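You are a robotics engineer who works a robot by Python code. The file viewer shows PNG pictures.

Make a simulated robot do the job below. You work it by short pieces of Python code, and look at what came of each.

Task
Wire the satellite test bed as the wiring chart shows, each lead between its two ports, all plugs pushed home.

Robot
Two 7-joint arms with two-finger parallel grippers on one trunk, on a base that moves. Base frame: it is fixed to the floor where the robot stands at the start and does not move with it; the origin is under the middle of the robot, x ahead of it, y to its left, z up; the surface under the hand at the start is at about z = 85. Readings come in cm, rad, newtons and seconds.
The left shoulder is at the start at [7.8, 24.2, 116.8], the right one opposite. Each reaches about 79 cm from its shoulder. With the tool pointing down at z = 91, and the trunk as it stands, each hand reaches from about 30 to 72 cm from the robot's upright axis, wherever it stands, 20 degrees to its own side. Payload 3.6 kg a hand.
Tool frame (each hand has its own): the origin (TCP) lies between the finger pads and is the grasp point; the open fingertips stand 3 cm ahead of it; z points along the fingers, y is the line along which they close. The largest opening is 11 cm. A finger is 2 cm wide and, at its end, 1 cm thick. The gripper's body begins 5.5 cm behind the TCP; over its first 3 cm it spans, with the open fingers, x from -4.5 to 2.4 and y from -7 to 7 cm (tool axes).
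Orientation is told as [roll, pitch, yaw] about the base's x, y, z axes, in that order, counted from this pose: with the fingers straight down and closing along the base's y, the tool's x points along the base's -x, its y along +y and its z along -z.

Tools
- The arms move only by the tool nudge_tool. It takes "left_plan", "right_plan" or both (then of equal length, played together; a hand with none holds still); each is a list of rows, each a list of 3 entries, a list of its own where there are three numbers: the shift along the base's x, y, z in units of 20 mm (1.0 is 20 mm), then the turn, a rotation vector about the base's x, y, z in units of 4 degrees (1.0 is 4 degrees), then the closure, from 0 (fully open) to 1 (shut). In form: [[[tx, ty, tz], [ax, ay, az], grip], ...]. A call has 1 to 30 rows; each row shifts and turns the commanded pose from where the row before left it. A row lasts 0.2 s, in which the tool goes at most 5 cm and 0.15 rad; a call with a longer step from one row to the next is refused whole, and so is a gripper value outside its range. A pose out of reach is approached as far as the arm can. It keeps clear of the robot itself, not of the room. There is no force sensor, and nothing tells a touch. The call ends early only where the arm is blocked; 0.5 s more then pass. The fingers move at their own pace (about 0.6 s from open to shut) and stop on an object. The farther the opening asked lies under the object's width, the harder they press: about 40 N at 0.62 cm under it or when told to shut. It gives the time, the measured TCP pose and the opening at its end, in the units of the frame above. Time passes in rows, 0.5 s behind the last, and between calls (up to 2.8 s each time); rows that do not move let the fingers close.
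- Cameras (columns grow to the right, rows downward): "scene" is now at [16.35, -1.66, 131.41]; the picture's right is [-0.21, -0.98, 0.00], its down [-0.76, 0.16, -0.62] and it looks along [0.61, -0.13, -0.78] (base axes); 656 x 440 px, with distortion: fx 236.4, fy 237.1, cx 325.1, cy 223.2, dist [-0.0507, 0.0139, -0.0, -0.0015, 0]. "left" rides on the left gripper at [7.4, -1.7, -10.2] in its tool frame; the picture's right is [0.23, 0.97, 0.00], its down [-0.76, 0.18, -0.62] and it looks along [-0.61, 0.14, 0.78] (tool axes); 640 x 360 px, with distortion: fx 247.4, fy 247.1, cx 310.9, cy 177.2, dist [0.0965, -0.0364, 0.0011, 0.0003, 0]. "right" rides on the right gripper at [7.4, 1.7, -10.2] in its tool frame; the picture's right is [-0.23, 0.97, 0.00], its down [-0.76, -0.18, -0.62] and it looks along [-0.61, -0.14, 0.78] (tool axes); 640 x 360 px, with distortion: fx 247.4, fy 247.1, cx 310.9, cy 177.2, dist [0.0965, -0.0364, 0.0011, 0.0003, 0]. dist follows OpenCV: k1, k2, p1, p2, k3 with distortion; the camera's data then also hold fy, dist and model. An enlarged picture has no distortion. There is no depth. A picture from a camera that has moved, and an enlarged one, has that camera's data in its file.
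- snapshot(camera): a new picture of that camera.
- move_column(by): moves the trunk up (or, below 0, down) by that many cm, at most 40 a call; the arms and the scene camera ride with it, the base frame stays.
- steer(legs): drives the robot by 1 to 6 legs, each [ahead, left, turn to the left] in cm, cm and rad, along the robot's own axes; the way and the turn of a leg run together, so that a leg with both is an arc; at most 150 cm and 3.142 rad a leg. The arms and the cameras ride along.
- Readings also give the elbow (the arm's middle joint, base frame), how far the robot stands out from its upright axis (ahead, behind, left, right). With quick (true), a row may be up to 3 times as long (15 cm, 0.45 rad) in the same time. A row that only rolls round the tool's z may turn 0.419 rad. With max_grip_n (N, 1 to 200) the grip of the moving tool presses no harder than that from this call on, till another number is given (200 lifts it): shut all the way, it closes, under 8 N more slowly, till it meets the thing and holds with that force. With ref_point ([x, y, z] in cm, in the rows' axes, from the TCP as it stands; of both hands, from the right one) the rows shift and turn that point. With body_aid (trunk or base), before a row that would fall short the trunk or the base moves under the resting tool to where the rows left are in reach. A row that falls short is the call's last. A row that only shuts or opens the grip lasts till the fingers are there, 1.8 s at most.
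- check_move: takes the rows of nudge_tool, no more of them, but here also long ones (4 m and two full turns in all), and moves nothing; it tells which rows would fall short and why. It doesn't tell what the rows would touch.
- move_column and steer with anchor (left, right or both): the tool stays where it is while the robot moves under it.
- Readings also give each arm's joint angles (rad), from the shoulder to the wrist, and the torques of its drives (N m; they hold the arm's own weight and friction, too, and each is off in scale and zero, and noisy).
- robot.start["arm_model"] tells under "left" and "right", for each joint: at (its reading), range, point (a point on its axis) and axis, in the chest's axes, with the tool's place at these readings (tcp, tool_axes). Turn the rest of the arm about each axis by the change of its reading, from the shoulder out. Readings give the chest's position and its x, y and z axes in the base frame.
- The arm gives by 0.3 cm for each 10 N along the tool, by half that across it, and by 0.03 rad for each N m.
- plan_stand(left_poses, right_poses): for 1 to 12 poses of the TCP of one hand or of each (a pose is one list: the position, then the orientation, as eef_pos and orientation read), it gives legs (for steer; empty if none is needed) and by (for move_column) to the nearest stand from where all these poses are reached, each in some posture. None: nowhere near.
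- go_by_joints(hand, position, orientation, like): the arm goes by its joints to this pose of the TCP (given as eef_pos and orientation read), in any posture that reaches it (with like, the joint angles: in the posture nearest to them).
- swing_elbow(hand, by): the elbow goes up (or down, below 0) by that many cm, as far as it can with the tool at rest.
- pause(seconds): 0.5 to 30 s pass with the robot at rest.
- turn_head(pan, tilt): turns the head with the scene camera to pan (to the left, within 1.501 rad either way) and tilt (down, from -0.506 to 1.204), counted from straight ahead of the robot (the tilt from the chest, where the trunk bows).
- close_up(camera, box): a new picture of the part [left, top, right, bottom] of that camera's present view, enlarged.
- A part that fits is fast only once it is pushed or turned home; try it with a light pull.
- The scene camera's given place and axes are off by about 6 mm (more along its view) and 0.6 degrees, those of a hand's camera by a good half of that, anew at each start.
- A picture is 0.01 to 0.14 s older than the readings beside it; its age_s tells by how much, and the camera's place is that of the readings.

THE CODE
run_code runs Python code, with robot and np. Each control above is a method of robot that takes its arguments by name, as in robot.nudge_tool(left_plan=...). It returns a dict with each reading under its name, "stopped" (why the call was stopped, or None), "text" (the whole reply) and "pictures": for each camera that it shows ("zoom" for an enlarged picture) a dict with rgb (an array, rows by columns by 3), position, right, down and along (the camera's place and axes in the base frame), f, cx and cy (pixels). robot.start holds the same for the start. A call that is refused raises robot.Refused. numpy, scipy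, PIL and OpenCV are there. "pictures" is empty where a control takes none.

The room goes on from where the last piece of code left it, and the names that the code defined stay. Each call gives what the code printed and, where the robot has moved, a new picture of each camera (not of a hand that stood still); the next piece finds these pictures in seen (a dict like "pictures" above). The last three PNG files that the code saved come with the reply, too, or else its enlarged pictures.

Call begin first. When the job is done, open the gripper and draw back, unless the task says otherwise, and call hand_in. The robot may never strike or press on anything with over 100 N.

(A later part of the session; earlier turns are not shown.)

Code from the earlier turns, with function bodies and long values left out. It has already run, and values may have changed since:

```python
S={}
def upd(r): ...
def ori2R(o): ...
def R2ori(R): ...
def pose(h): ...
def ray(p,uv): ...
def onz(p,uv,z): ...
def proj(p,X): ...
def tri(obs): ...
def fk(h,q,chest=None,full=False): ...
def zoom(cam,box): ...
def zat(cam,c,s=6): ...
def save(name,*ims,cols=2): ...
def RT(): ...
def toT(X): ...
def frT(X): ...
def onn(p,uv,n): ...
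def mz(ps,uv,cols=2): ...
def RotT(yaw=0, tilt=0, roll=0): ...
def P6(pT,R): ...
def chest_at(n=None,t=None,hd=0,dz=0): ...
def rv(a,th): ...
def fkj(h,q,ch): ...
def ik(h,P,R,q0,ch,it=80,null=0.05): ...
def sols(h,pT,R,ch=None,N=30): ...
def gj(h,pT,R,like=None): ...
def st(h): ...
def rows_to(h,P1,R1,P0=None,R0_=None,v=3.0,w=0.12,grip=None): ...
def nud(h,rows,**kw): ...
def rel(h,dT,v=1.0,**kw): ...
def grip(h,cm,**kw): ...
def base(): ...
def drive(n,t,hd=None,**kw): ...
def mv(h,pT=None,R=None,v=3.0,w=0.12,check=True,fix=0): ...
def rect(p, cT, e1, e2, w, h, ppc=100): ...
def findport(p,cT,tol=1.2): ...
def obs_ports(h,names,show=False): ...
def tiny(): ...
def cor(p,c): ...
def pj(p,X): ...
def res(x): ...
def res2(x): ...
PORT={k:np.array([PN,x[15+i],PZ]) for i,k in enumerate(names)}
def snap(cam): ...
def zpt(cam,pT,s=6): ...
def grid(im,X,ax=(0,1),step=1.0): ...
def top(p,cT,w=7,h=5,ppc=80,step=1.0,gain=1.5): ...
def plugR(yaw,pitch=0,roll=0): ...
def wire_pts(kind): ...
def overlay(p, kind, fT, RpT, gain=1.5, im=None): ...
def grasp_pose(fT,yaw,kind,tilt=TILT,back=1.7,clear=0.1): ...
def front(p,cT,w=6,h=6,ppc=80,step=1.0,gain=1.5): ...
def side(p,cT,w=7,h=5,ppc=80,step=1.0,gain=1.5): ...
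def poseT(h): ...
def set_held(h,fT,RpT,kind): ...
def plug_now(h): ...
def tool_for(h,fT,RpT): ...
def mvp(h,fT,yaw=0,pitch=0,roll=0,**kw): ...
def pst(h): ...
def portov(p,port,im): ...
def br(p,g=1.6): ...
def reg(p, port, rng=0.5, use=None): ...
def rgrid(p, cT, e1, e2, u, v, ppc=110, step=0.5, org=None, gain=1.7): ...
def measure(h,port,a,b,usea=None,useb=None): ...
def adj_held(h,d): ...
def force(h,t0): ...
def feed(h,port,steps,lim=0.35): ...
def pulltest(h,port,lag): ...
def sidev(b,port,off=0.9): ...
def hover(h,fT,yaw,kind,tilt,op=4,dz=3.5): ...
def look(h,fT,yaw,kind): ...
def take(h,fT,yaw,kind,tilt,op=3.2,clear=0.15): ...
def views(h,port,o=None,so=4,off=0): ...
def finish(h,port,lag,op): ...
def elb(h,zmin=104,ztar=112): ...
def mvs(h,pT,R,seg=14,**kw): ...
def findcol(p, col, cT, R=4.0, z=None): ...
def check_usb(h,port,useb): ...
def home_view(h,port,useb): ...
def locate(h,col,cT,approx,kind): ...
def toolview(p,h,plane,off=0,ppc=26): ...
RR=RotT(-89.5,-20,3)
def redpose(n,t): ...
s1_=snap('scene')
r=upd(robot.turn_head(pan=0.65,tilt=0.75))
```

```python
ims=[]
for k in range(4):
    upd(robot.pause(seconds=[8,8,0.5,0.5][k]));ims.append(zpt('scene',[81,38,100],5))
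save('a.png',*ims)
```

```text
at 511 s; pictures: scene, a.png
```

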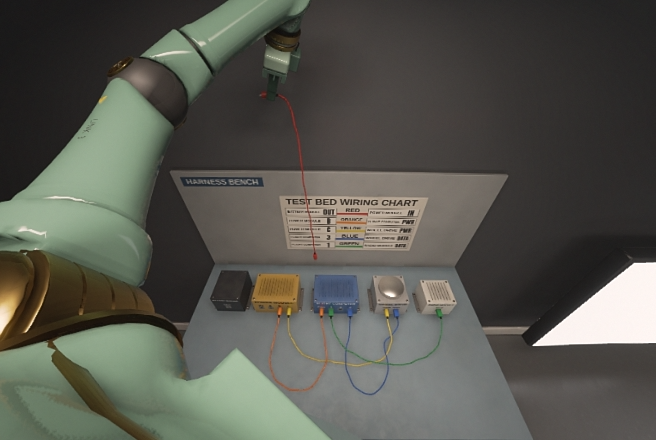

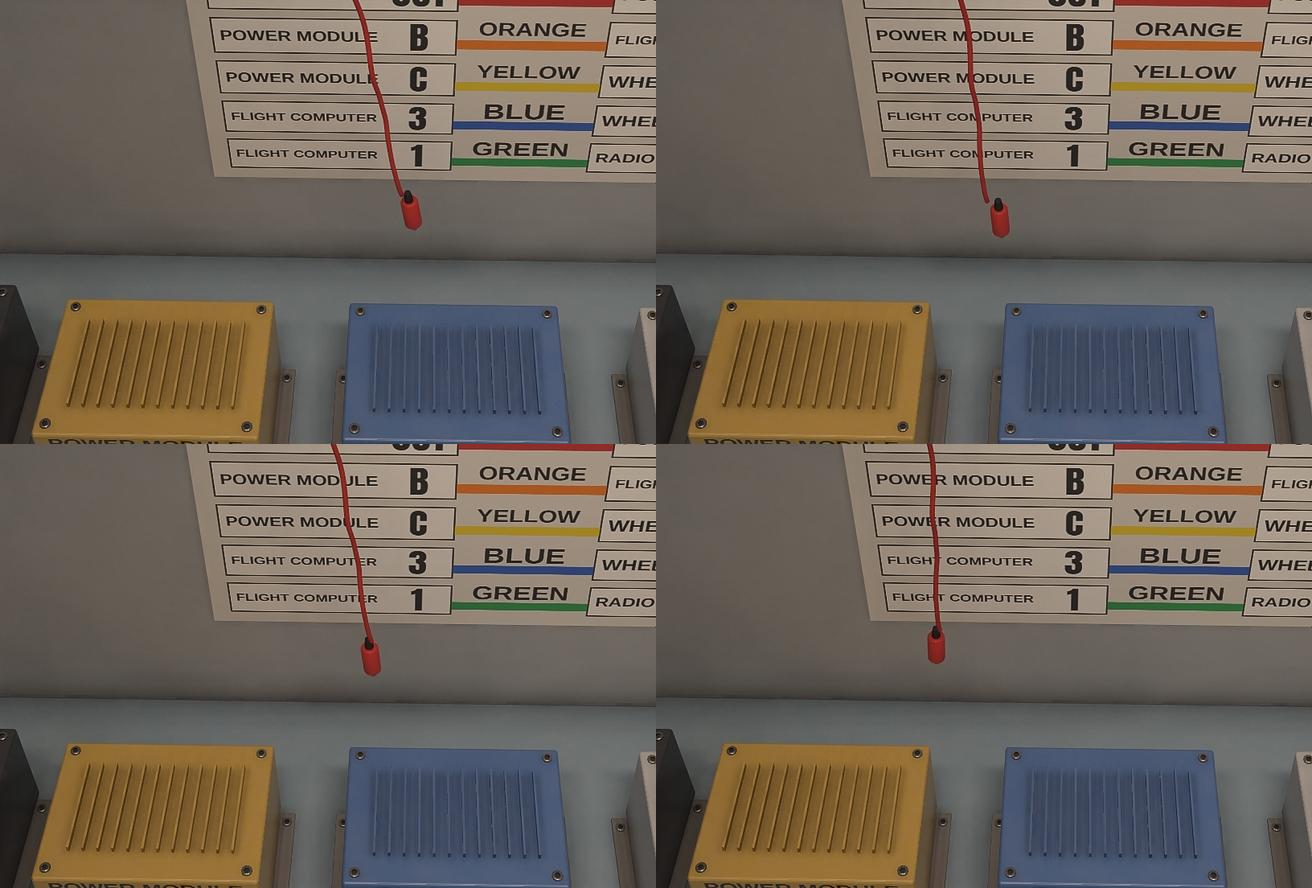

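```python
tz=onn(ims[2],(372,676-444),81.7)[0];print('tail',tz,'grip',plug_now('left')[0])
assert tz[2]>97.5
mv('left',[54,58,166],RotT(-90,-20,15),v=30.4/24+0.01,w=0.05);print(st('left'))
r=upd(robot.turn_head(pan=0.8,tilt=0.8))
```

```text
tail [81.7   34.177 97.766] grip [ 81.671  46.263 163.665]
Traceback (most recent call last):
  File "code81", line 4, in <module>
    mv('left',[54,58,166],RotT(-90,-20,15),v=30.4/24+0.01,w=0.05);print(st('left'))
    ~~^^^^^^^^^^^^^^^^^^^^^^^^^^^^^^^^^^^^^^^^^^^^^^^^^^^^^^^^^^^
  File "code11", line 7, in mv
    if 'every row is in reach' not in c['text']: raise Exception('check: '+c['text'])
                                                 ^^^^^^^^^^^^^^^^^^^^^^^^^^^^^^^^^^^^
Exception: check: left hand would fall short: row 5, 6, 7 (row 5: joint 1, 5, 6 at its end (1 is at the shoulder); short by 1.2 cm and 0.0 rad; another posture of the arm reaches the last pose; with body_aid the robot looks for a place from which the rows are in reach)
at 515 s; pictures: scene
```

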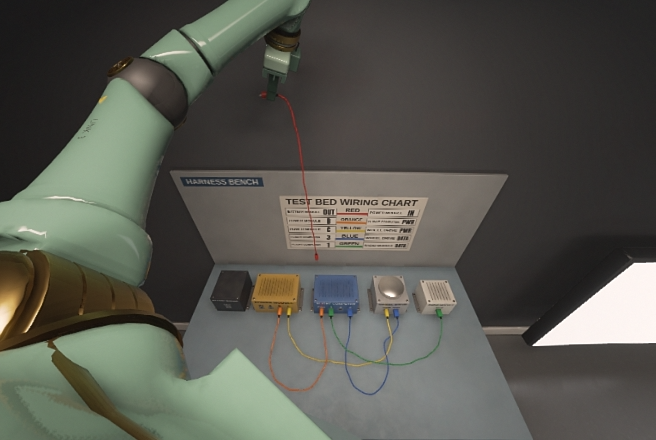

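```python
mv('left',[74,48,168],RotT(-180,-28),v=3,w=0.068);print(st('left'),pst('left'))
upd(robot.pause(seconds=1))
s1_=zpt('scene',[70,48,100],3)
drive(-8,40)
upd(robot.pause(seconds=4));print(st('left'),pst('left'))
r=upd(robot.turn_head(pan=0.85,tilt=0.8))
save('a.png',s1_)
```

```text
left T[ 73.731  47.799 168.13 ] yaw 180.0 tilt -28.2 roll 0.3 open 1.35 q[ 1.723  1.255 -1.047  1.59   2.178 -2.471 -1.401] elbow [ 49.811  64.95  166.97 ] plug face [ 77.237  47.849 165.864] yaw 0.0 pitch 8.3 roll 2.7 open 1.35
base [ -8.683  40.254 -35.584] None
left T[ 57.33   57.678 168.17 ] yaw 179.9 tilt -28.2 roll 0.3 open 1.35 q[ 1.721  1.255 -1.047  1.588  2.176 -2.471 -1.403] elbow [ 33.289  75.124 167.04 ] plug face [ 60.836  57.716 165.904] yaw -0.1 pitch 8.3 roll 2.7 open 1.35
at 533 s; pictures: scene, right, left, a.png
```

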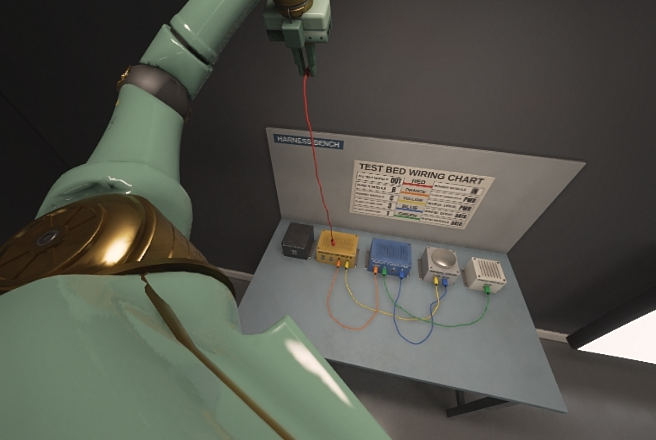

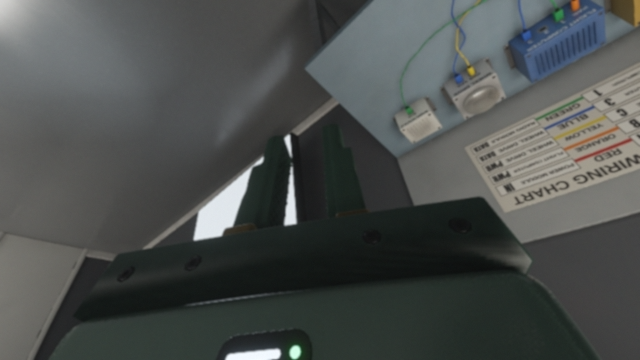

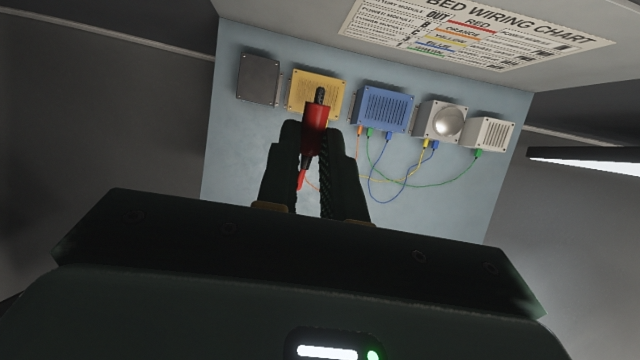

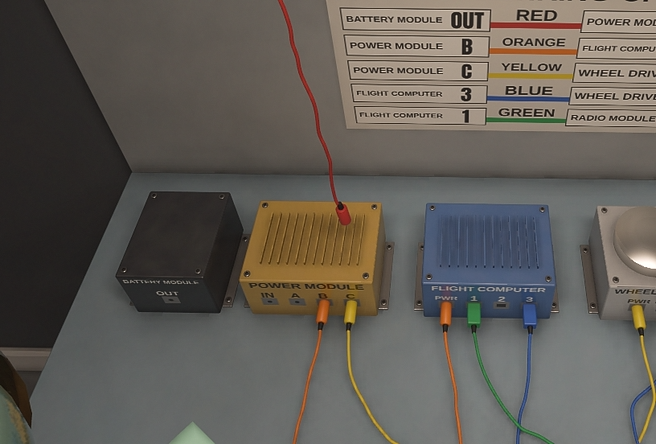

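```python
mv('left',[57.5,61,168],RotT(-180,-28),v=0.42)
upd(robot.pause(seconds=5))
r=upd(robot.move_column(by=-12));print(r['stopped'],st('left'))
rel('left',[0,0,-3],v=0.3)
s1_=zpt('scene',[50,60,88],3.5)
rel('left',[-3,0,-5],v=0.6)
s2_=zpt('scene',[50,60,88],3.5)
print(st('left'));save('a.png',s1_,s2_)
```

```text
None left T[ 57.399  60.991 155.95 ] yaw 179.8 tilt -28.2 roll 0.3 open 1.35 q[ 1.628  1.316 -0.913  1.587  2.18  -2.499 -1.464] elbow [ 32.558  76.511 154.27 ]
left T[ 54.673  60.998 147.93 ] yaw 179.8 tilt -28.1 roll 0.3 open 1.35 q[ 1.374  1.529 -0.929  1.866  2.004 -2.086 -1.566] elbow [ 28.49   81.349 152.55 ]
at 552 s; pictures: scene, right, left, a.png
```

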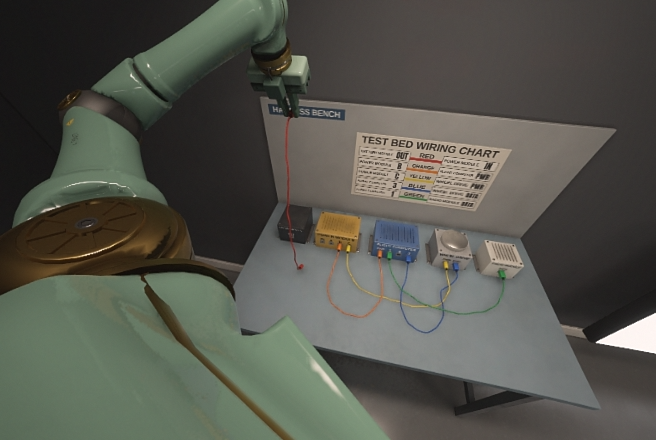

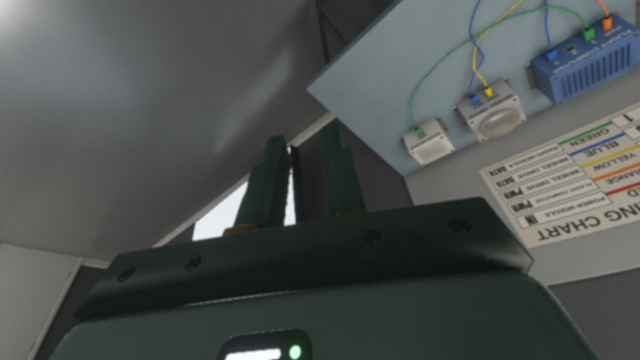

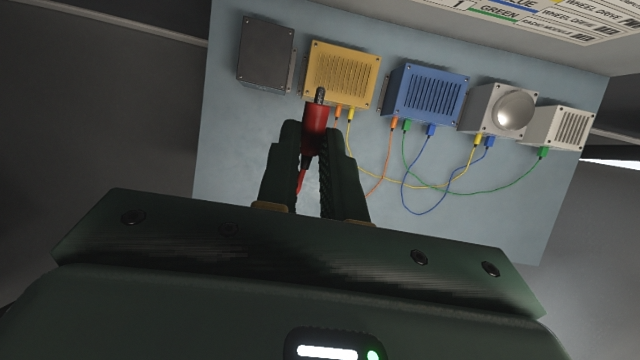

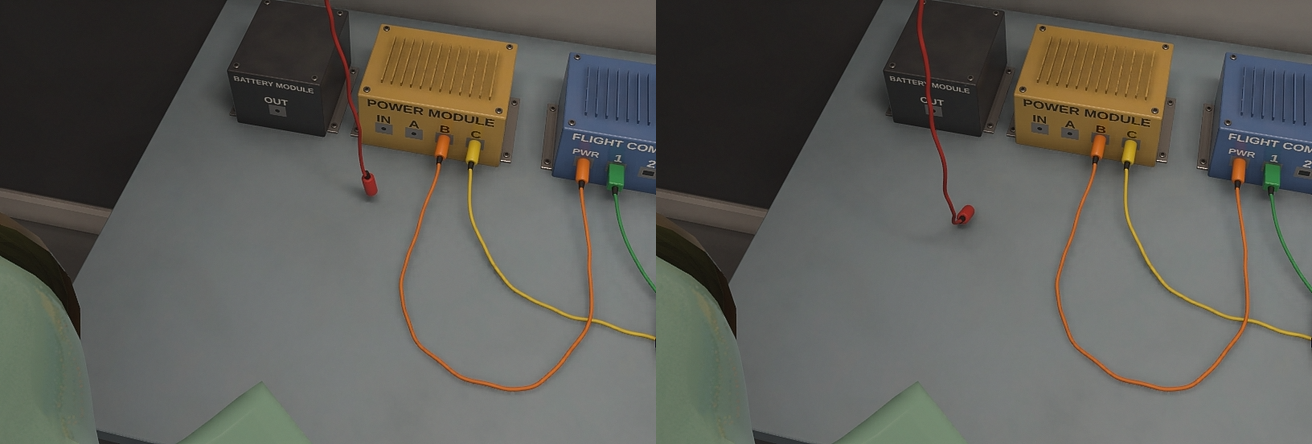

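```python
mv('left',[42,62,134],RotT(-180,-25),v=1.0);print(st('left'))
r=upd(robot.move_column(by=-20,anchor='left'));print(r['stopped'],st('left'),S['chest position'])
mv('left',[39,69,121],RotT(-175,-25),v=1.0);print(st('left'))
s1_=zpt('scene',[42,66,88],2.5)
save('a.png',s1_)
```

```text
left T[ 41.719  61.936 134.24 ] yaw 179.9 tilt -25.0 roll -0.2 open 1.35 q[ 1.176  1.904 -1.262  2.424  1.627 -1.515 -1.452] elbow [ 19.592  86.921 155.62 ]
None left T[ 41.73   61.962 134.29 ] yaw 180.0 tilt -25.0 roll -0.3 open 1.35 q[ 1.08   1.857 -0.356  2.215  2.553 -2.279 -1.258] elbow [ 22.201  84.748 138.32 ] [8.45, 38.23, 131.71]
left T[ 39.072  68.87  120.92 ] yaw -174.8 tilt -25.0 roll 0.1 open 1.35 q[ 1.587  2.217 -1.255  2.461  2.004 -1.782 -1.621] elbow [ 10.978  88.19  132.78 ]
at 564 s; pictures: scene, right, left, a.png
```

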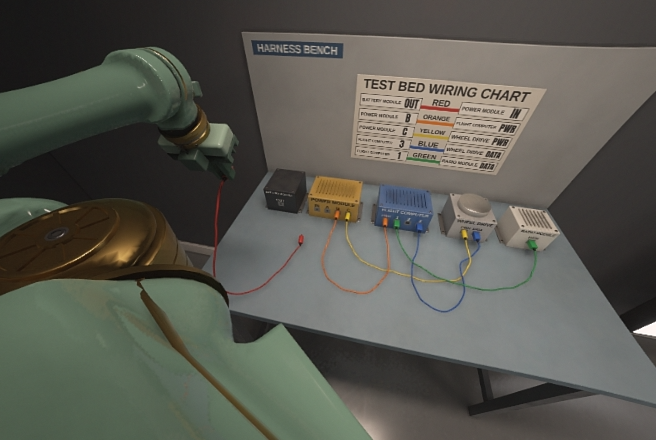

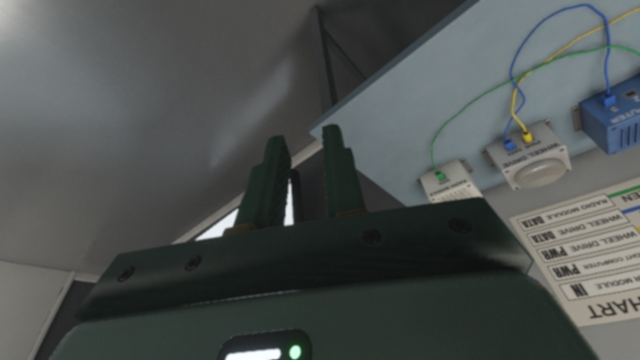

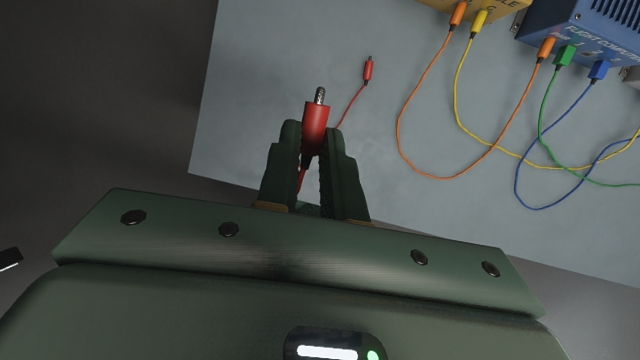

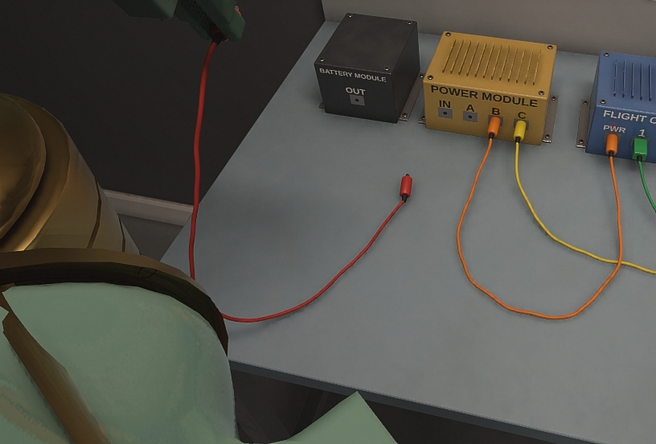

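```python
mv('left',[45,75,107],RotT(-178,-24),v=1.0);print(st('left'))
r=upd(robot.move_column(by=-14.5,anchor='left'));print(r['stopped'],st('left'),S['chest position'])
P,R=tool_for('left',[54,74,92],plugR(0,0,0));mv('left',P,R,v=1.0);elb('left');print(st('left'))
P,R=tool_for('left',[54,74,86.6],plugR(0,0,0));mv('left',P,R,v=1.0);print(pst('left'))
d=85.85-plug_now('left')[0][2];rel('left',[0,0,d],v=0.4);print(pst('left'))
s1_=zpt('left',plug_now('left')[0]+[-1.5,0,0],3)
grip('left',3.5)
rel('left',[-1,0,8],v=1.5)
s2_=zpt('left',[52.5,74,85.7],3)
save('a.png',br(s1_),top(s2_,[52.5,74,85.73],w=7,h=7,ppc=50))
```

```text
left T[ 45.171  75.033 106.85 ] yaw -178.2 tilt -24.3 roll 0.0 open 1.35 q[ 1.789  2.199 -1.881  2.133  1.506 -1.328 -2.089] elbow [ 11.878  88.05  127.55 ]
None left T[ 45.132  74.996 106.89 ] yaw -178.2 tilt -24.3 roll 0.0 open 1.35 q[ 1.714  2.297 -1.307  2.178  2.021 -1.686 -2.086] elbow [ 11.117  85.847 118.15 ] [10.24, 35.19, 117.43]
left T[50.732 74.016 94.74 ] yaw -179.7 tilt -19.6 roll 2.7 open 1.35 q[ 1.824  2.1   -1.758  1.96   1.749 -1.382 -2.218] elbow [ 18.065  85.507 115.11 ]
plug face [54.097 74.02  86.688] yaw -0.3 pitch -0.2 roll -0.1 open 1.35
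plug face [54.005 73.982 85.708] yaw -0.3 pitch -0.2 roll -0.1 open 1.35
at 579 s; pictures: scene, right, left, a.png
```

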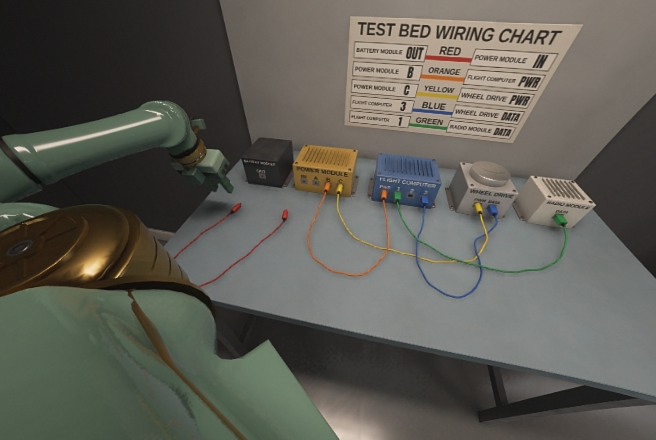

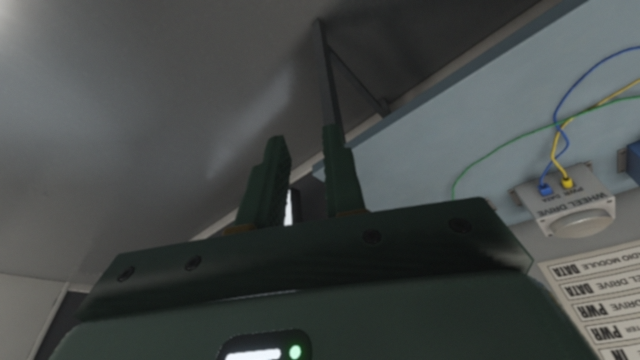

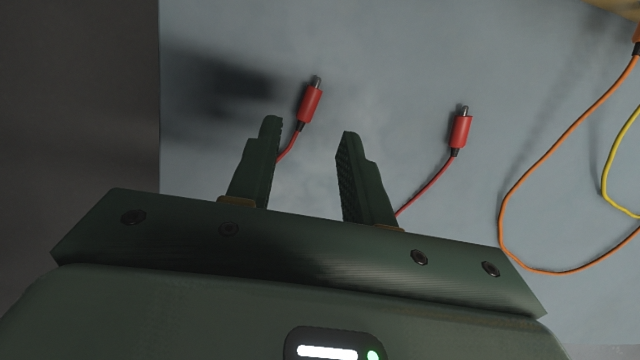

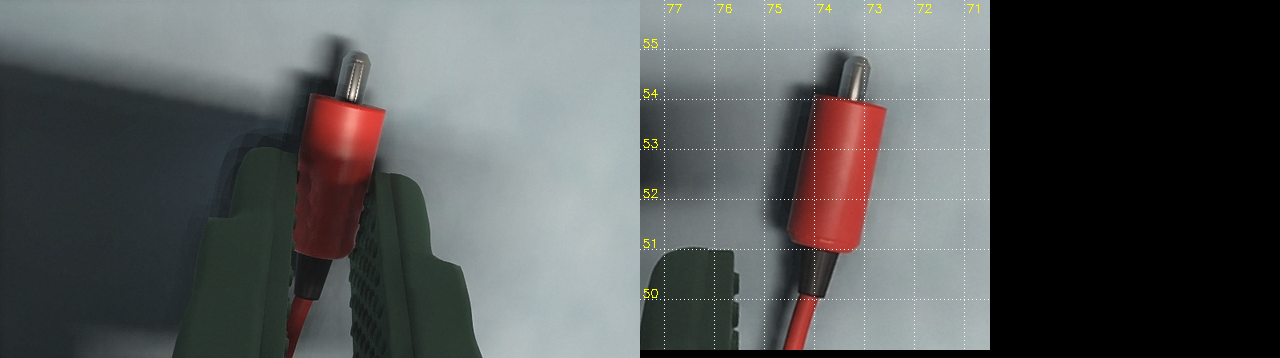

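```python
f1,y1_=locate('left','red',[52.5,73.5],0,'bar');print(f1,y1_)
c=toT(onz(snap('left'),(461,131),85.75))[0];f2,y2_=locate('left','red',c[:2],0,'bar');print(f2,y2_)
mvs('left',[50,62,108],RotT(-170,-10))
mvs('left',[48,48,110],RotT(-100,10))
mvs('left',[46,36,110],RotT(-35,14));print(st('left'))
drive(-8,44,0);drive(3,45,0);print(st('left'));print(st('right'))
r=upd(robot.turn_head(pan=0.15,tilt=0.85))
mvs('left',[f1[0]-3,f1[1],102],RotT(y1_,12));print(st('left'))
w=hover('left',f1,y1_,'bar',12,op=3.4,dz=5)
```

```text
[53.97  73.286 85.73 ] -11.470409852616143
[53.892 59.488 85.73 ] 24.233422363379674
left T[ 46.059  35.919 109.95 ] yaw -35.1 tilt 13.8 roll 0.0 open 3.55 q[ 1.742  1.054 -1.194  2.044  2.342 -2.227  1.765] elbow [ 41.319  65.576 118.54 ]
base [-7.956 43.859  0.398] None
base [ 2.785 44.759  0.512] None
left T[ 49.38  73.57 110.13] yaw 0.6 tilt 13.9 roll 0.0 open 3.55 q[ 1.74   1.056 -1.192  2.044  2.342 -2.225  1.761] elbow [ 28.064  94.835 118.2  ]
right T[ 39.695   7.568 112.02 ] yaw 5.7 tilt 13.9 roll -0.1 open 2.25 q[ 1.478  1.51  -0.794  2.265  2.557 -2.248  1.485] elbow [ 15.635 -10.409 118.2  ]
left T[ 50.973  73.164 102.05 ] yaw -11.2 tilt 11.9 roll 0.1 open 3.55 q[ 1.468  1.04  -1.131  2.018  2.086 -2.047  1.403] elbow [ 28.244  94.369 113.61 ]
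left T[51.698 73.979 93.33 ] yaw -11.7 tilt 11.9 roll 0.1 open 3.46 q[ 1.236  1.035 -1.127  1.974  1.794 -1.827  1.232] elbow [ 27.004  94.39  109.57 ]
at 598 s; pictures: scene, right, left, b.png
```

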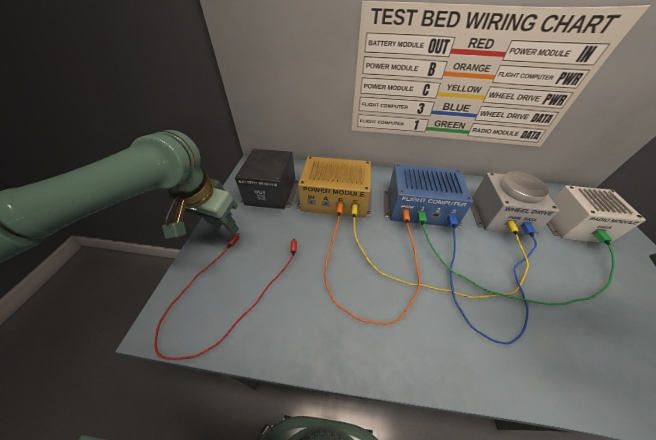

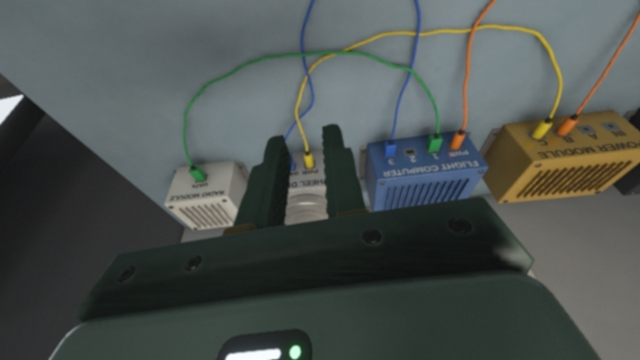

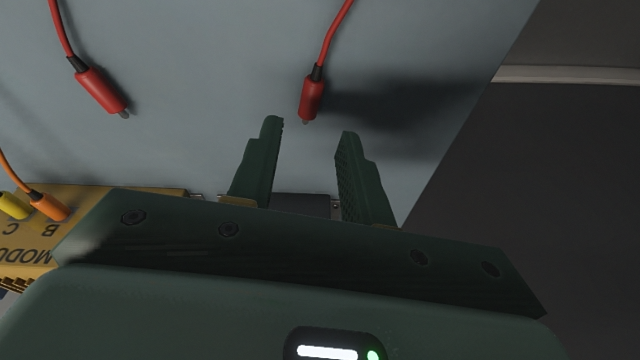

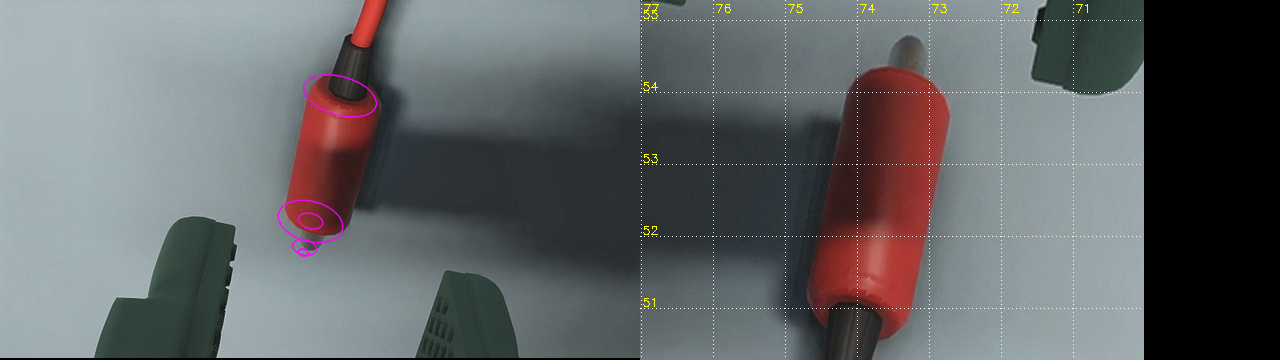

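```python
take('left',[53.88,73.41,85.74],-11,'bar',12,op=3.2,clear=0.12)
rel('left',[0,0,4],v=1.5)
mvp('left',PORT['OUT']+[-5,0,0.8],0,v=1.5)
mvp('left',PORT['OUT']+[-1.8,0,0.15],0,v=1.0);print(st('left'))
grip('right',11)
mvs('right',[50,30,106],RotT(70,25))
mvs('right',[55,46,100],RotT(90,30))
mvs('right',[56,51,94.5],RotT(90,30));print(st('right'))
a,b=views('left','OUT',off=0,so=5);a2,b2=measure('left','OUT',a,b,usea=['OUT'],useb=['OUT'])
```

```text
left T[51.606 73.834 88.32 ] yaw -10.8 tilt 12.2 roll 0.3 open 3.24 q[ 1.124  1.016 -1.143  1.944  1.634 -1.707  1.192] elbow [ 26.374  94.186 107.29 ] [51.501 73.872 88.282]
plug face [53.885 73.436 85.74 ] yaw -10.8 pitch -0.0 roll 0.0 open 1.34 [-1.669 -0.     3.027]
left T[61.174 70.028 91.78 ] yaw 0.0 tilt 12.4 roll -0.1 open 1.34 q[ 1.316  0.712 -1.166  1.55   1.693 -1.843  1.326] elbow [ 34.228  87.548 107.8  ]
right T[55.882 51.032 94.46 ] yaw 90.2 tilt 30.1 roll 0.1 open 10.96 q[ 1.438  0.22  -1.337  1.381  1.906 -1.428 -0.079] elbow [ 41.007  16.654 108.78 ]
shifts [-0.037  0.227 -0.02 ] [-0.125  0.014 -0.092]
model: face rel. port [-1.886  0.158  0.324] plug face [63.435 70.043 89.174] yaw -0.1 pitch 0.3 roll -0.4 open 1.33
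at 615 s; pictures: scene, right, left, a.png
```

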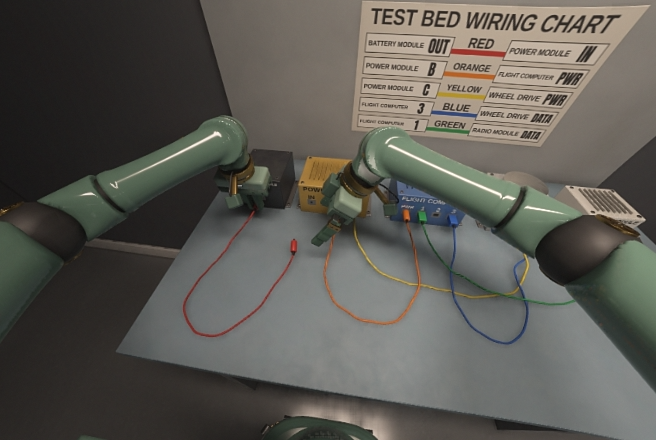

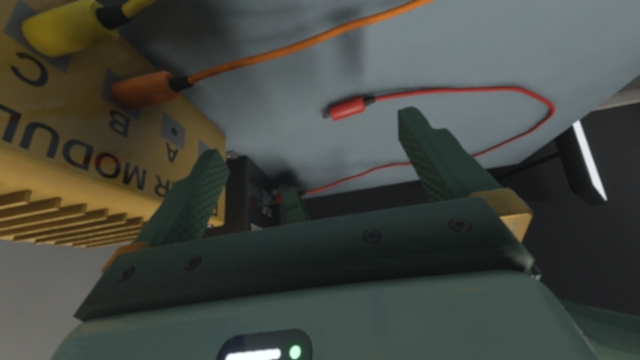

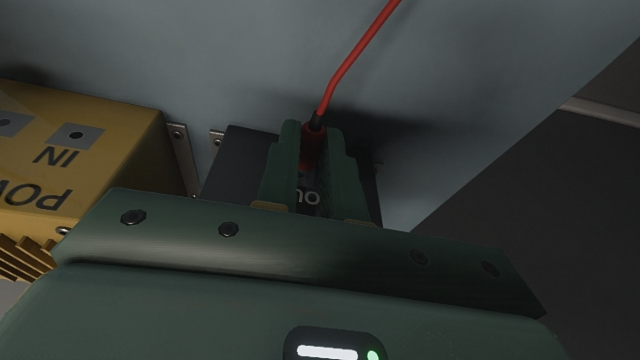

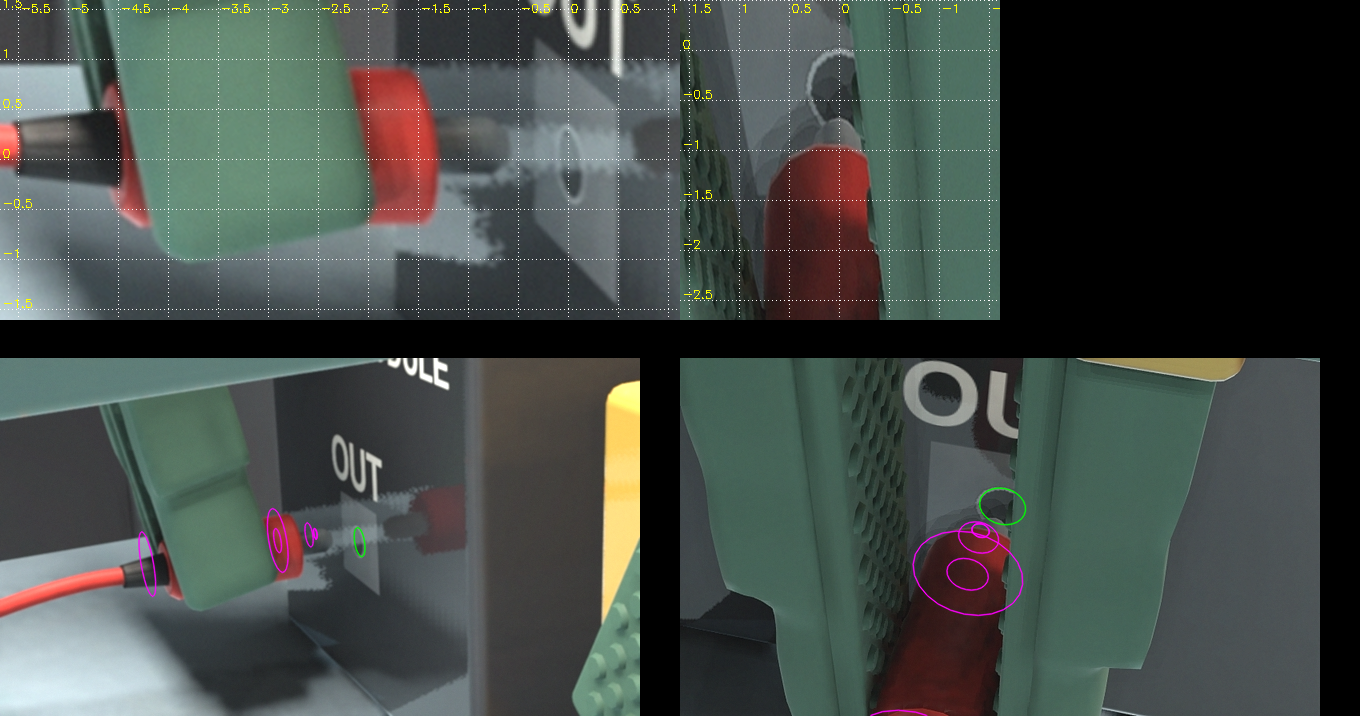

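```python
adj_held('left',[0.33,0,-0.15])
rel('left',[0.3,-0.03,-0.17],v=0.3)
a,b=views('left','OUT',off=0,so=5);a2,b2=measure('left','OUT',a,b,usea=['OUT'],useb=['OUT'])
```

```text
shifts [-0.054  0.084 -0.056] [-0.123  0.01  -0.104]
model: face rel. port [-1.235  0.139 -0.226] plug face [64.086 70.024 88.624] yaw -0.1 pitch 0.3 roll -0.4 open 1.33
at 616 s; pictures: scene, a.png
```

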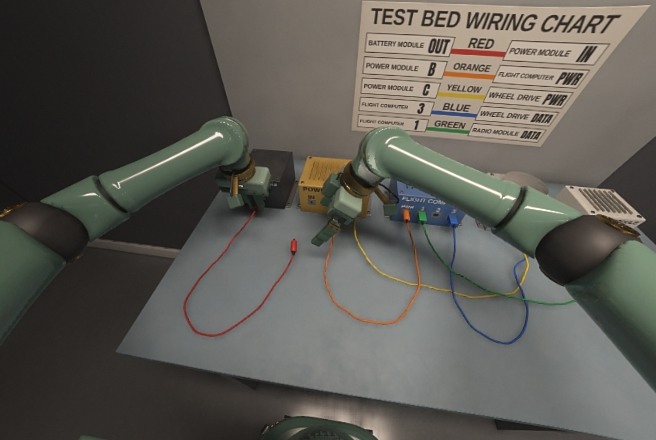

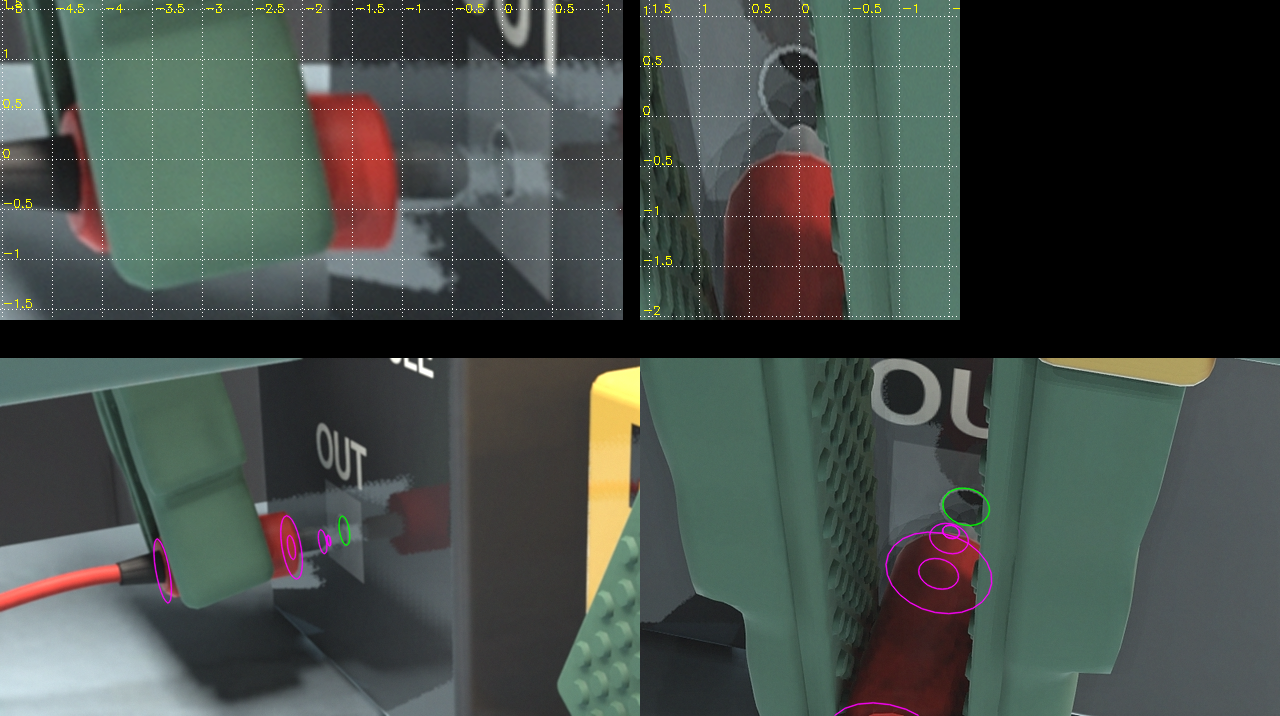

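```python
rel('left',[0.15,0.03,0.07],v=0.3)
feed('left','OUT',[0.25,0.25,0.2,0.2,0.2,0.2,0.15,0.15,0.15],lim=0.7)
def home_view(h,port,useb):
    o='left' if h=='right' else 'right';c=PORT[port]
    b=zpt(o,c+[-0.8,0,0],6)
    save('a.png',rgrid(b,c,[1,0,0],[0,0,-1],(-3.8,1),(-1.4,1.4),ppc=125,step=0.5,org=c,gain=1.9),br(b)[::-1,::-1])
home_view('left','OUT',None)
```

```text
cmd 0.25 face [-0.864  0.122 -0.073] lag -0.06 ypr 0.1 0.2 -0.3 F [ 1. -1.  2.] open 1.33
cmd 0.50 face [-0.708  0.155 -0.093] lag 0.04 ypr -0.0 0.2 -0.4 F [ 3. -3.  1.] open 1.33
cmd 0.70 face [-0.497  0.054 -0.119] lag 0.03 ypr 0.1 0.1 -0.4 F [ 6. -3.  1.] open 1.33
cmd 0.90 face [-0.447  0.126 -0.206] lag 0.17 ypr 0.1 -0.1 -0.3 F [ 6. -2.  2.] open 1.33
cmd 1.10 face [-0.284  0.126 -0.204] lag 0.21 ypr -0.1 -0.3 -0.3 F [12. -2.  1.] open 1.33
cmd 1.30 face [-0.088  0.011 -0.089] lag 0.22 ypr 0.1 -0.4 -0.3 F [ 9. -3.  4.] open 1.33
cmd 1.45 face [ 0.15   0.133 -0.079] lag 0.13 ypr -0.1 -0.4 -0.3 F [11. -2.  3.] open 1.33
cmd 1.60 face [ 0.151  0.135 -0.082] lag 0.28 ypr 0.1 -0.5 -0.3 F [15. -3.  3.] open 1.33
cmd 1.75 face [ 0.155  0.129 -0.082] lag 0.42 ypr 0.1 -0.5 -0.2 F [17. -5.  2.] open 1.33
at 624 s; pictures: scene, left, a.png
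```

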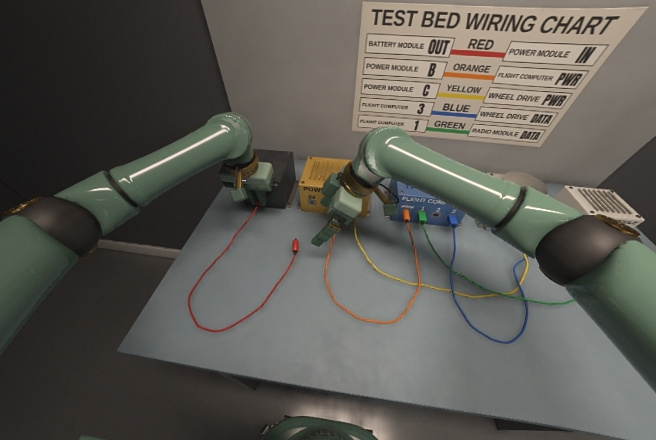

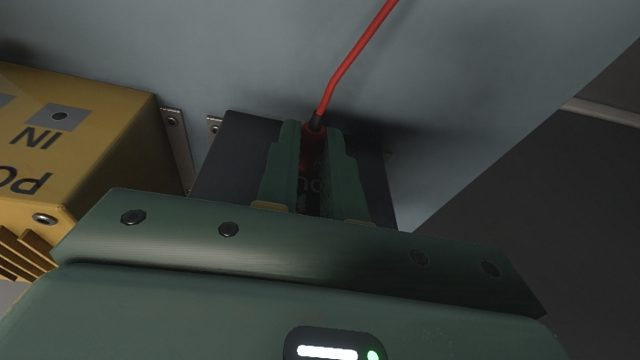

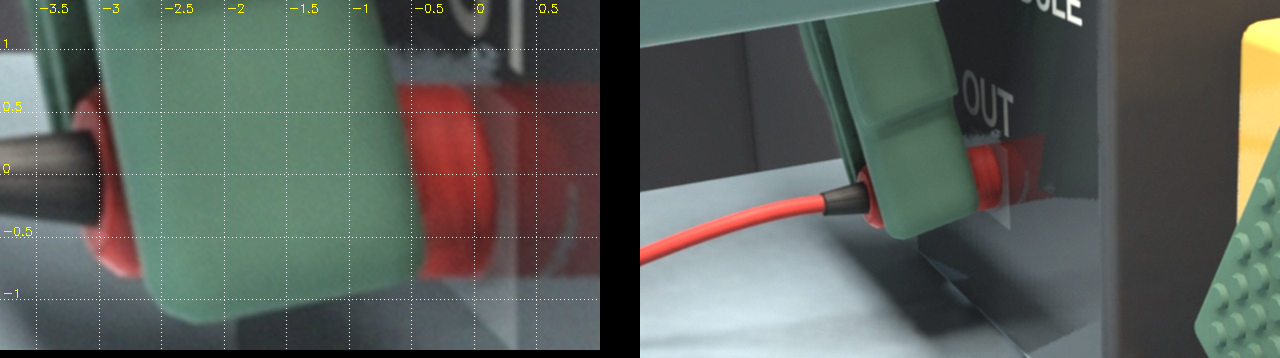

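```python
finish('left','OUT',0.55,2.4)
mv('right',[55,48,100],RotT(90,30))
mvs('right',[55,36,100],RotT(90,30))
mvs('left',[52,62,101],RotT(15,12))
f2,y2_=locate('left','red',[53,59],20,'bar');print(f2,y2_)
w=hover('left',f2,y2_,'bar',12,op=3.4,dz=5)
```

```text
0.15 [ 0.15   0.13  -0.085] [ 8.  1. -1.]
-0.70 [ 0.161  0.141 -0.084] [-18.   3.   4.]
-0.15 [ 0.157  0.123 -0.081] [-24.   2.   2.]
0.50 [ 0.16   0.132 -0.074] [-5.  2.  2.]
-0.33 [ 0.156  0.122 -0.079] [-13.   2.   1.]
[54.44  58.383 85.73 ] 9.491589679505665
left T[52.171 58.136 93.37 ] yaw 9.4 tilt 12.0 roll -0.1 open 3.41 q[ 1.438  0.588 -1.377  1.906  1.81  -2.014  2.089] elbow [ 36.98   84.234 109.69 ]
at 636 s; pictures: scene, right, left, a.png, b.png
```

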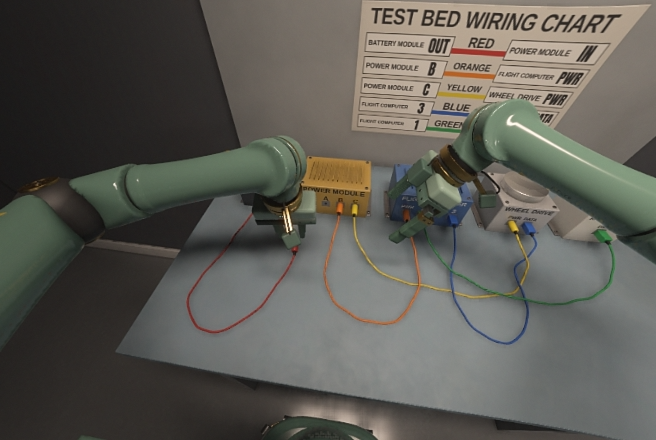

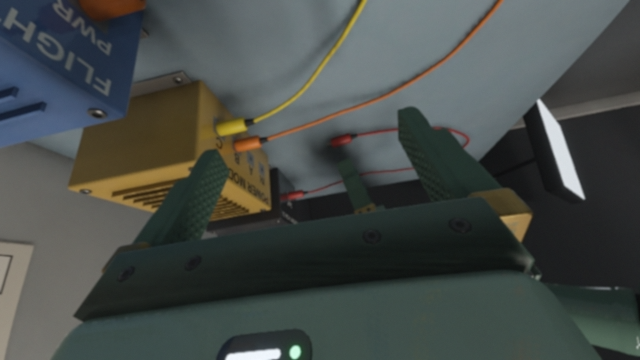

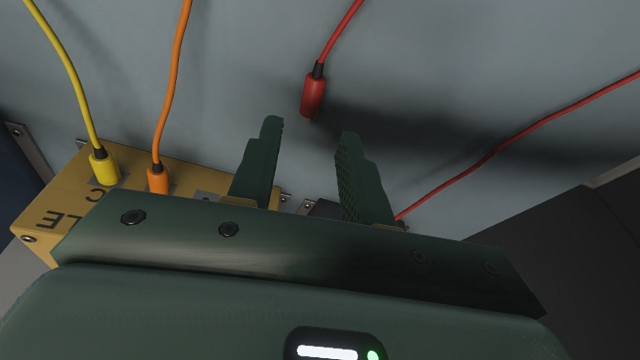

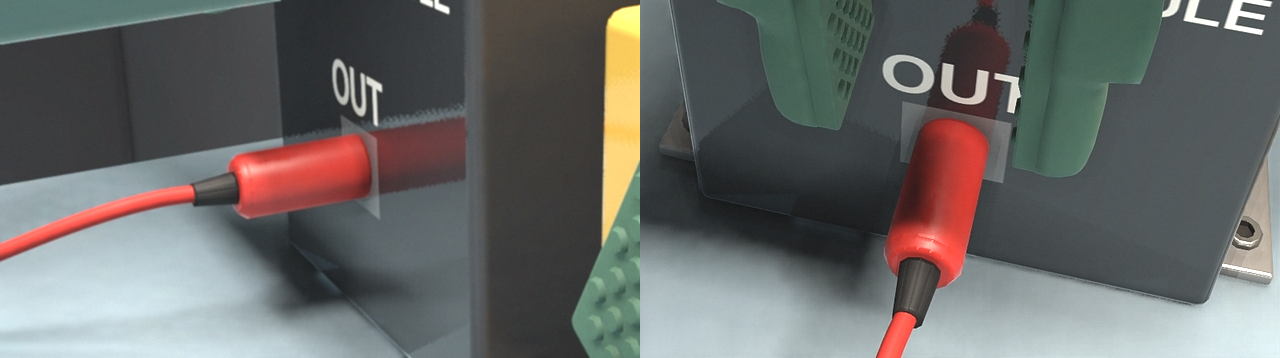

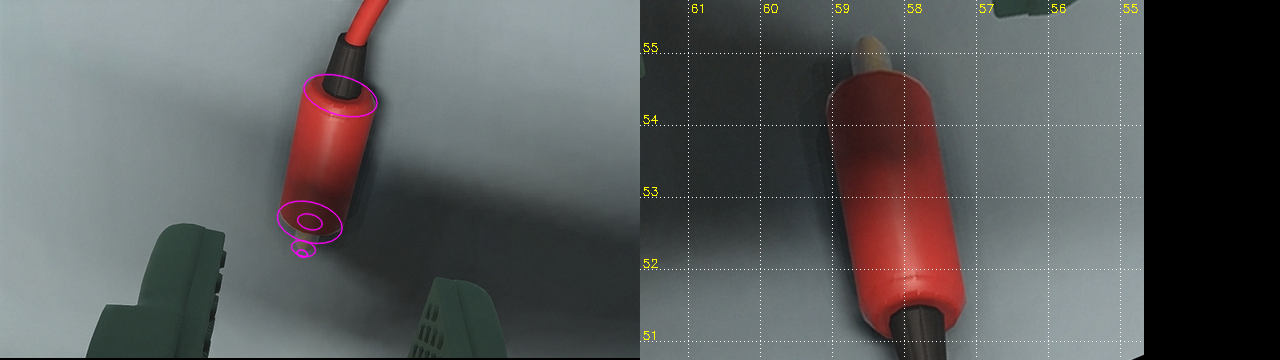

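```python
take('left',[54.33,58.36,85.74],9.5,'bar',12,op=3.2,clear=0.12)
rel('left',[0,0,4],v=1.5)
mvp('left',PORT['IN']+[-5,0,0.8],0,v=1.5)
mvp('left',PORT['IN']+[-2.0,0,0.15],0,v=1.0);print(st('left'))
mvs('right',[56,37.5,95.5],RotT(90,28));print(st('right'))
a,b=views('left','IN',off=0,so=5);a2,b2=measure('left','IN',a,b,usea=['IN'],useb=['IN'])
```

```text
left T[51.98  58.101 88.24 ] yaw 9.5 tilt 12.1 roll 0.2 open 3.24 q[ 1.307  0.574 -1.377  1.866  1.644 -1.946  2.03 ] elbow [ 36.002  83.931 106.21 ] [51.94  57.96  88.282]
plug face [54.31  58.479 85.74 ] yaw 9.5 pitch -0.0 roll 0.0 open 1.34 [-1.81  -0.     2.995]
left T[61.043 56.108 91.68 ] yaw 0.1 tilt 12.0 roll 0.2 open 1.34 q[ 1.393  0.396 -1.283  1.461  1.681 -1.908  1.599] elbow [ 38.952  78.472 108.13 ]
right T[56.088 37.424 95.6  ] yaw 90.2 tilt 27.9 roll 0.2 open 10.96 q[ 1.424  0.572 -1.276  1.599  2.047 -1.543 -0.164] elbow [ 37.696   6.511 109.47 ]
shifts [-0.035  0.086 -0.032] [-0.095  0.025 -0.026]
model: face rel. port [-1.923 -0.014  0.286] plug face [63.397 56.161 89.136] yaw 0.1 pitch -0.1 roll 0.0 open 1.34
at 645 s; pictures: scene, right, left, a.png
```

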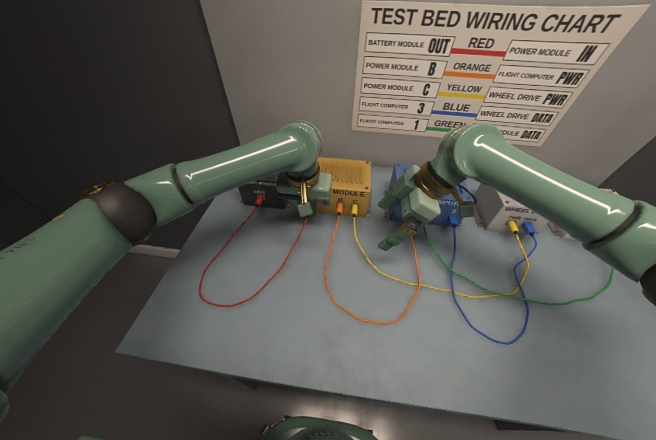

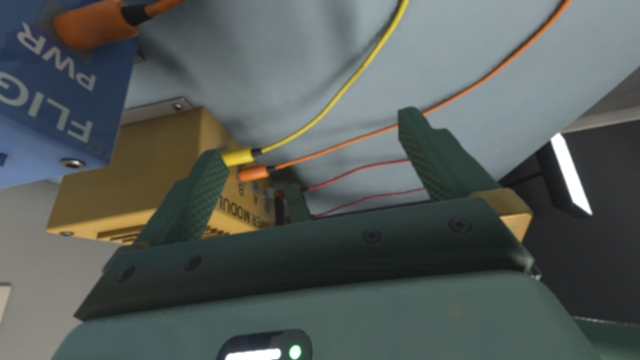

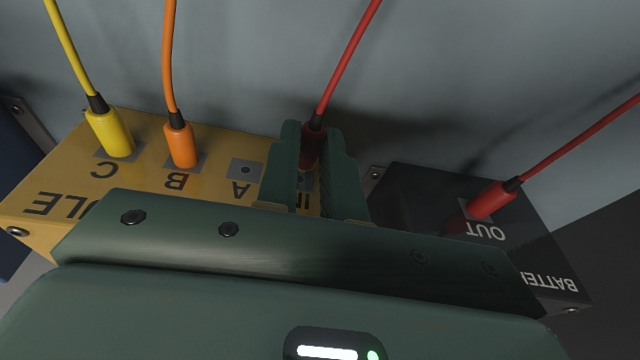

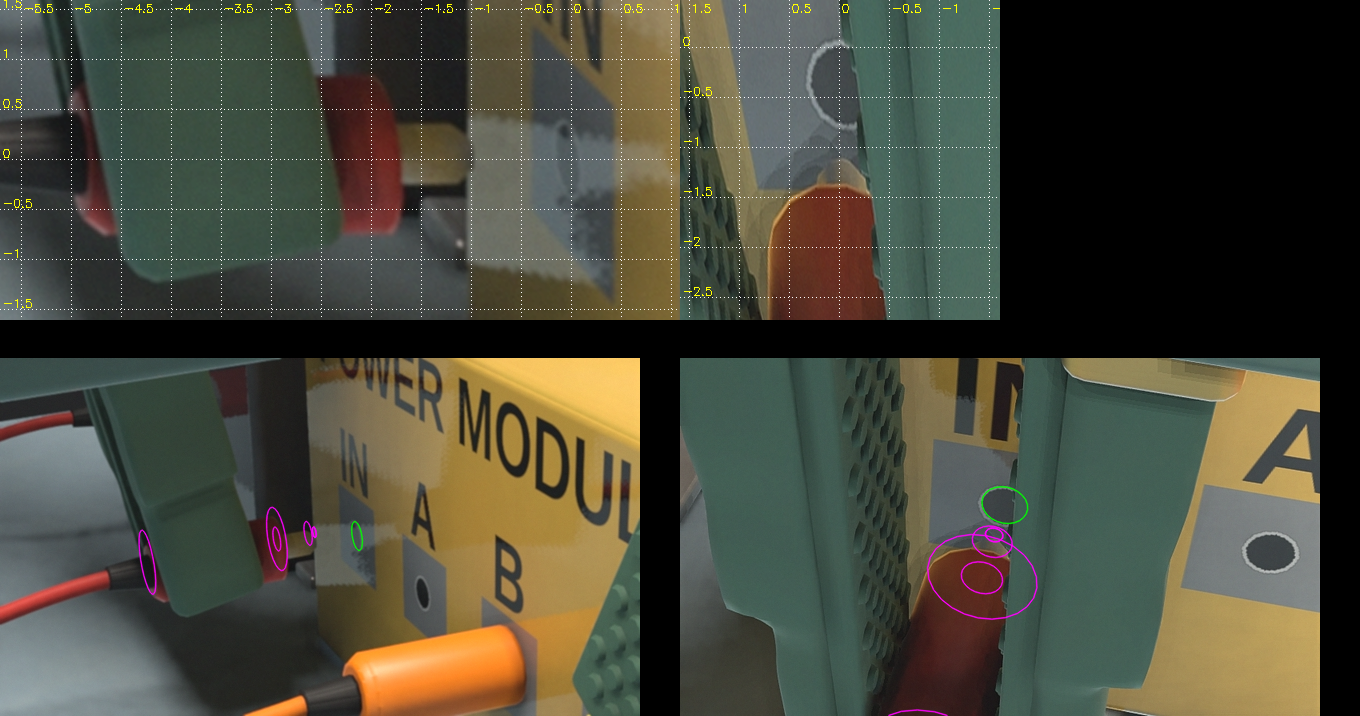

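```python
adj_held('left',[0,0,-0.25])
rel('left',[0.8,-0.02,-0.02],v=0.3)
feed('left','IN',[0.25,0.25,0.2,0.2,0.2,0.2,0.15,0.15,0.15],lim=0.6)
home_view('left','IN',None)
```

```text
cmd 0.25 face [-0.847  0.054 -0.169] lag 0.15 ypr 0.0 -0.2 -0.1 F [3. 1. 1.] open 1.34
cmd 0.50 face [-0.758  0.101 -0.176] lag 0.31 ypr 0.1 -0.4 -0.2 F [ 7. -0.  2.] open 1.34
cmd 0.70 face [-0.578  0.025 -0.228] lag 0.33 ypr 0.0 -0.5 -0.1 F [10. -1.  2.] open 1.34
cmd 0.90 face [-0.485  0.009 -0.018] lag 0.43 ypr 0.0 -0.5 -0.1 F [13. -2. -1.] open 1.34
cmd 1.10 face [-0.372 -0.028 -0.195] lag 0.52 ypr -0.1 -0.9 -0.2 F [17. -1.  0.] open 1.34
cmd 1.30 face [-0.013  0.02  -0.208] lag 0.36 ypr -0.0 -0.5 -0.1 F [12. -1. -1.] open 1.33
cmd 1.45 face [ 0.014  0.023 -0.215] lag 0.48 ypr 0.1 -0.6 0.0 F [13. -1.  1.] open 1.33
cmd 1.60 face [ 0.014  0.015 -0.215] lag 0.63 ypr 0.0 -0.6 -0.1 F [15. -0.  1.] open 1.33
at 651 s; pictures: scene, left, a.png
```

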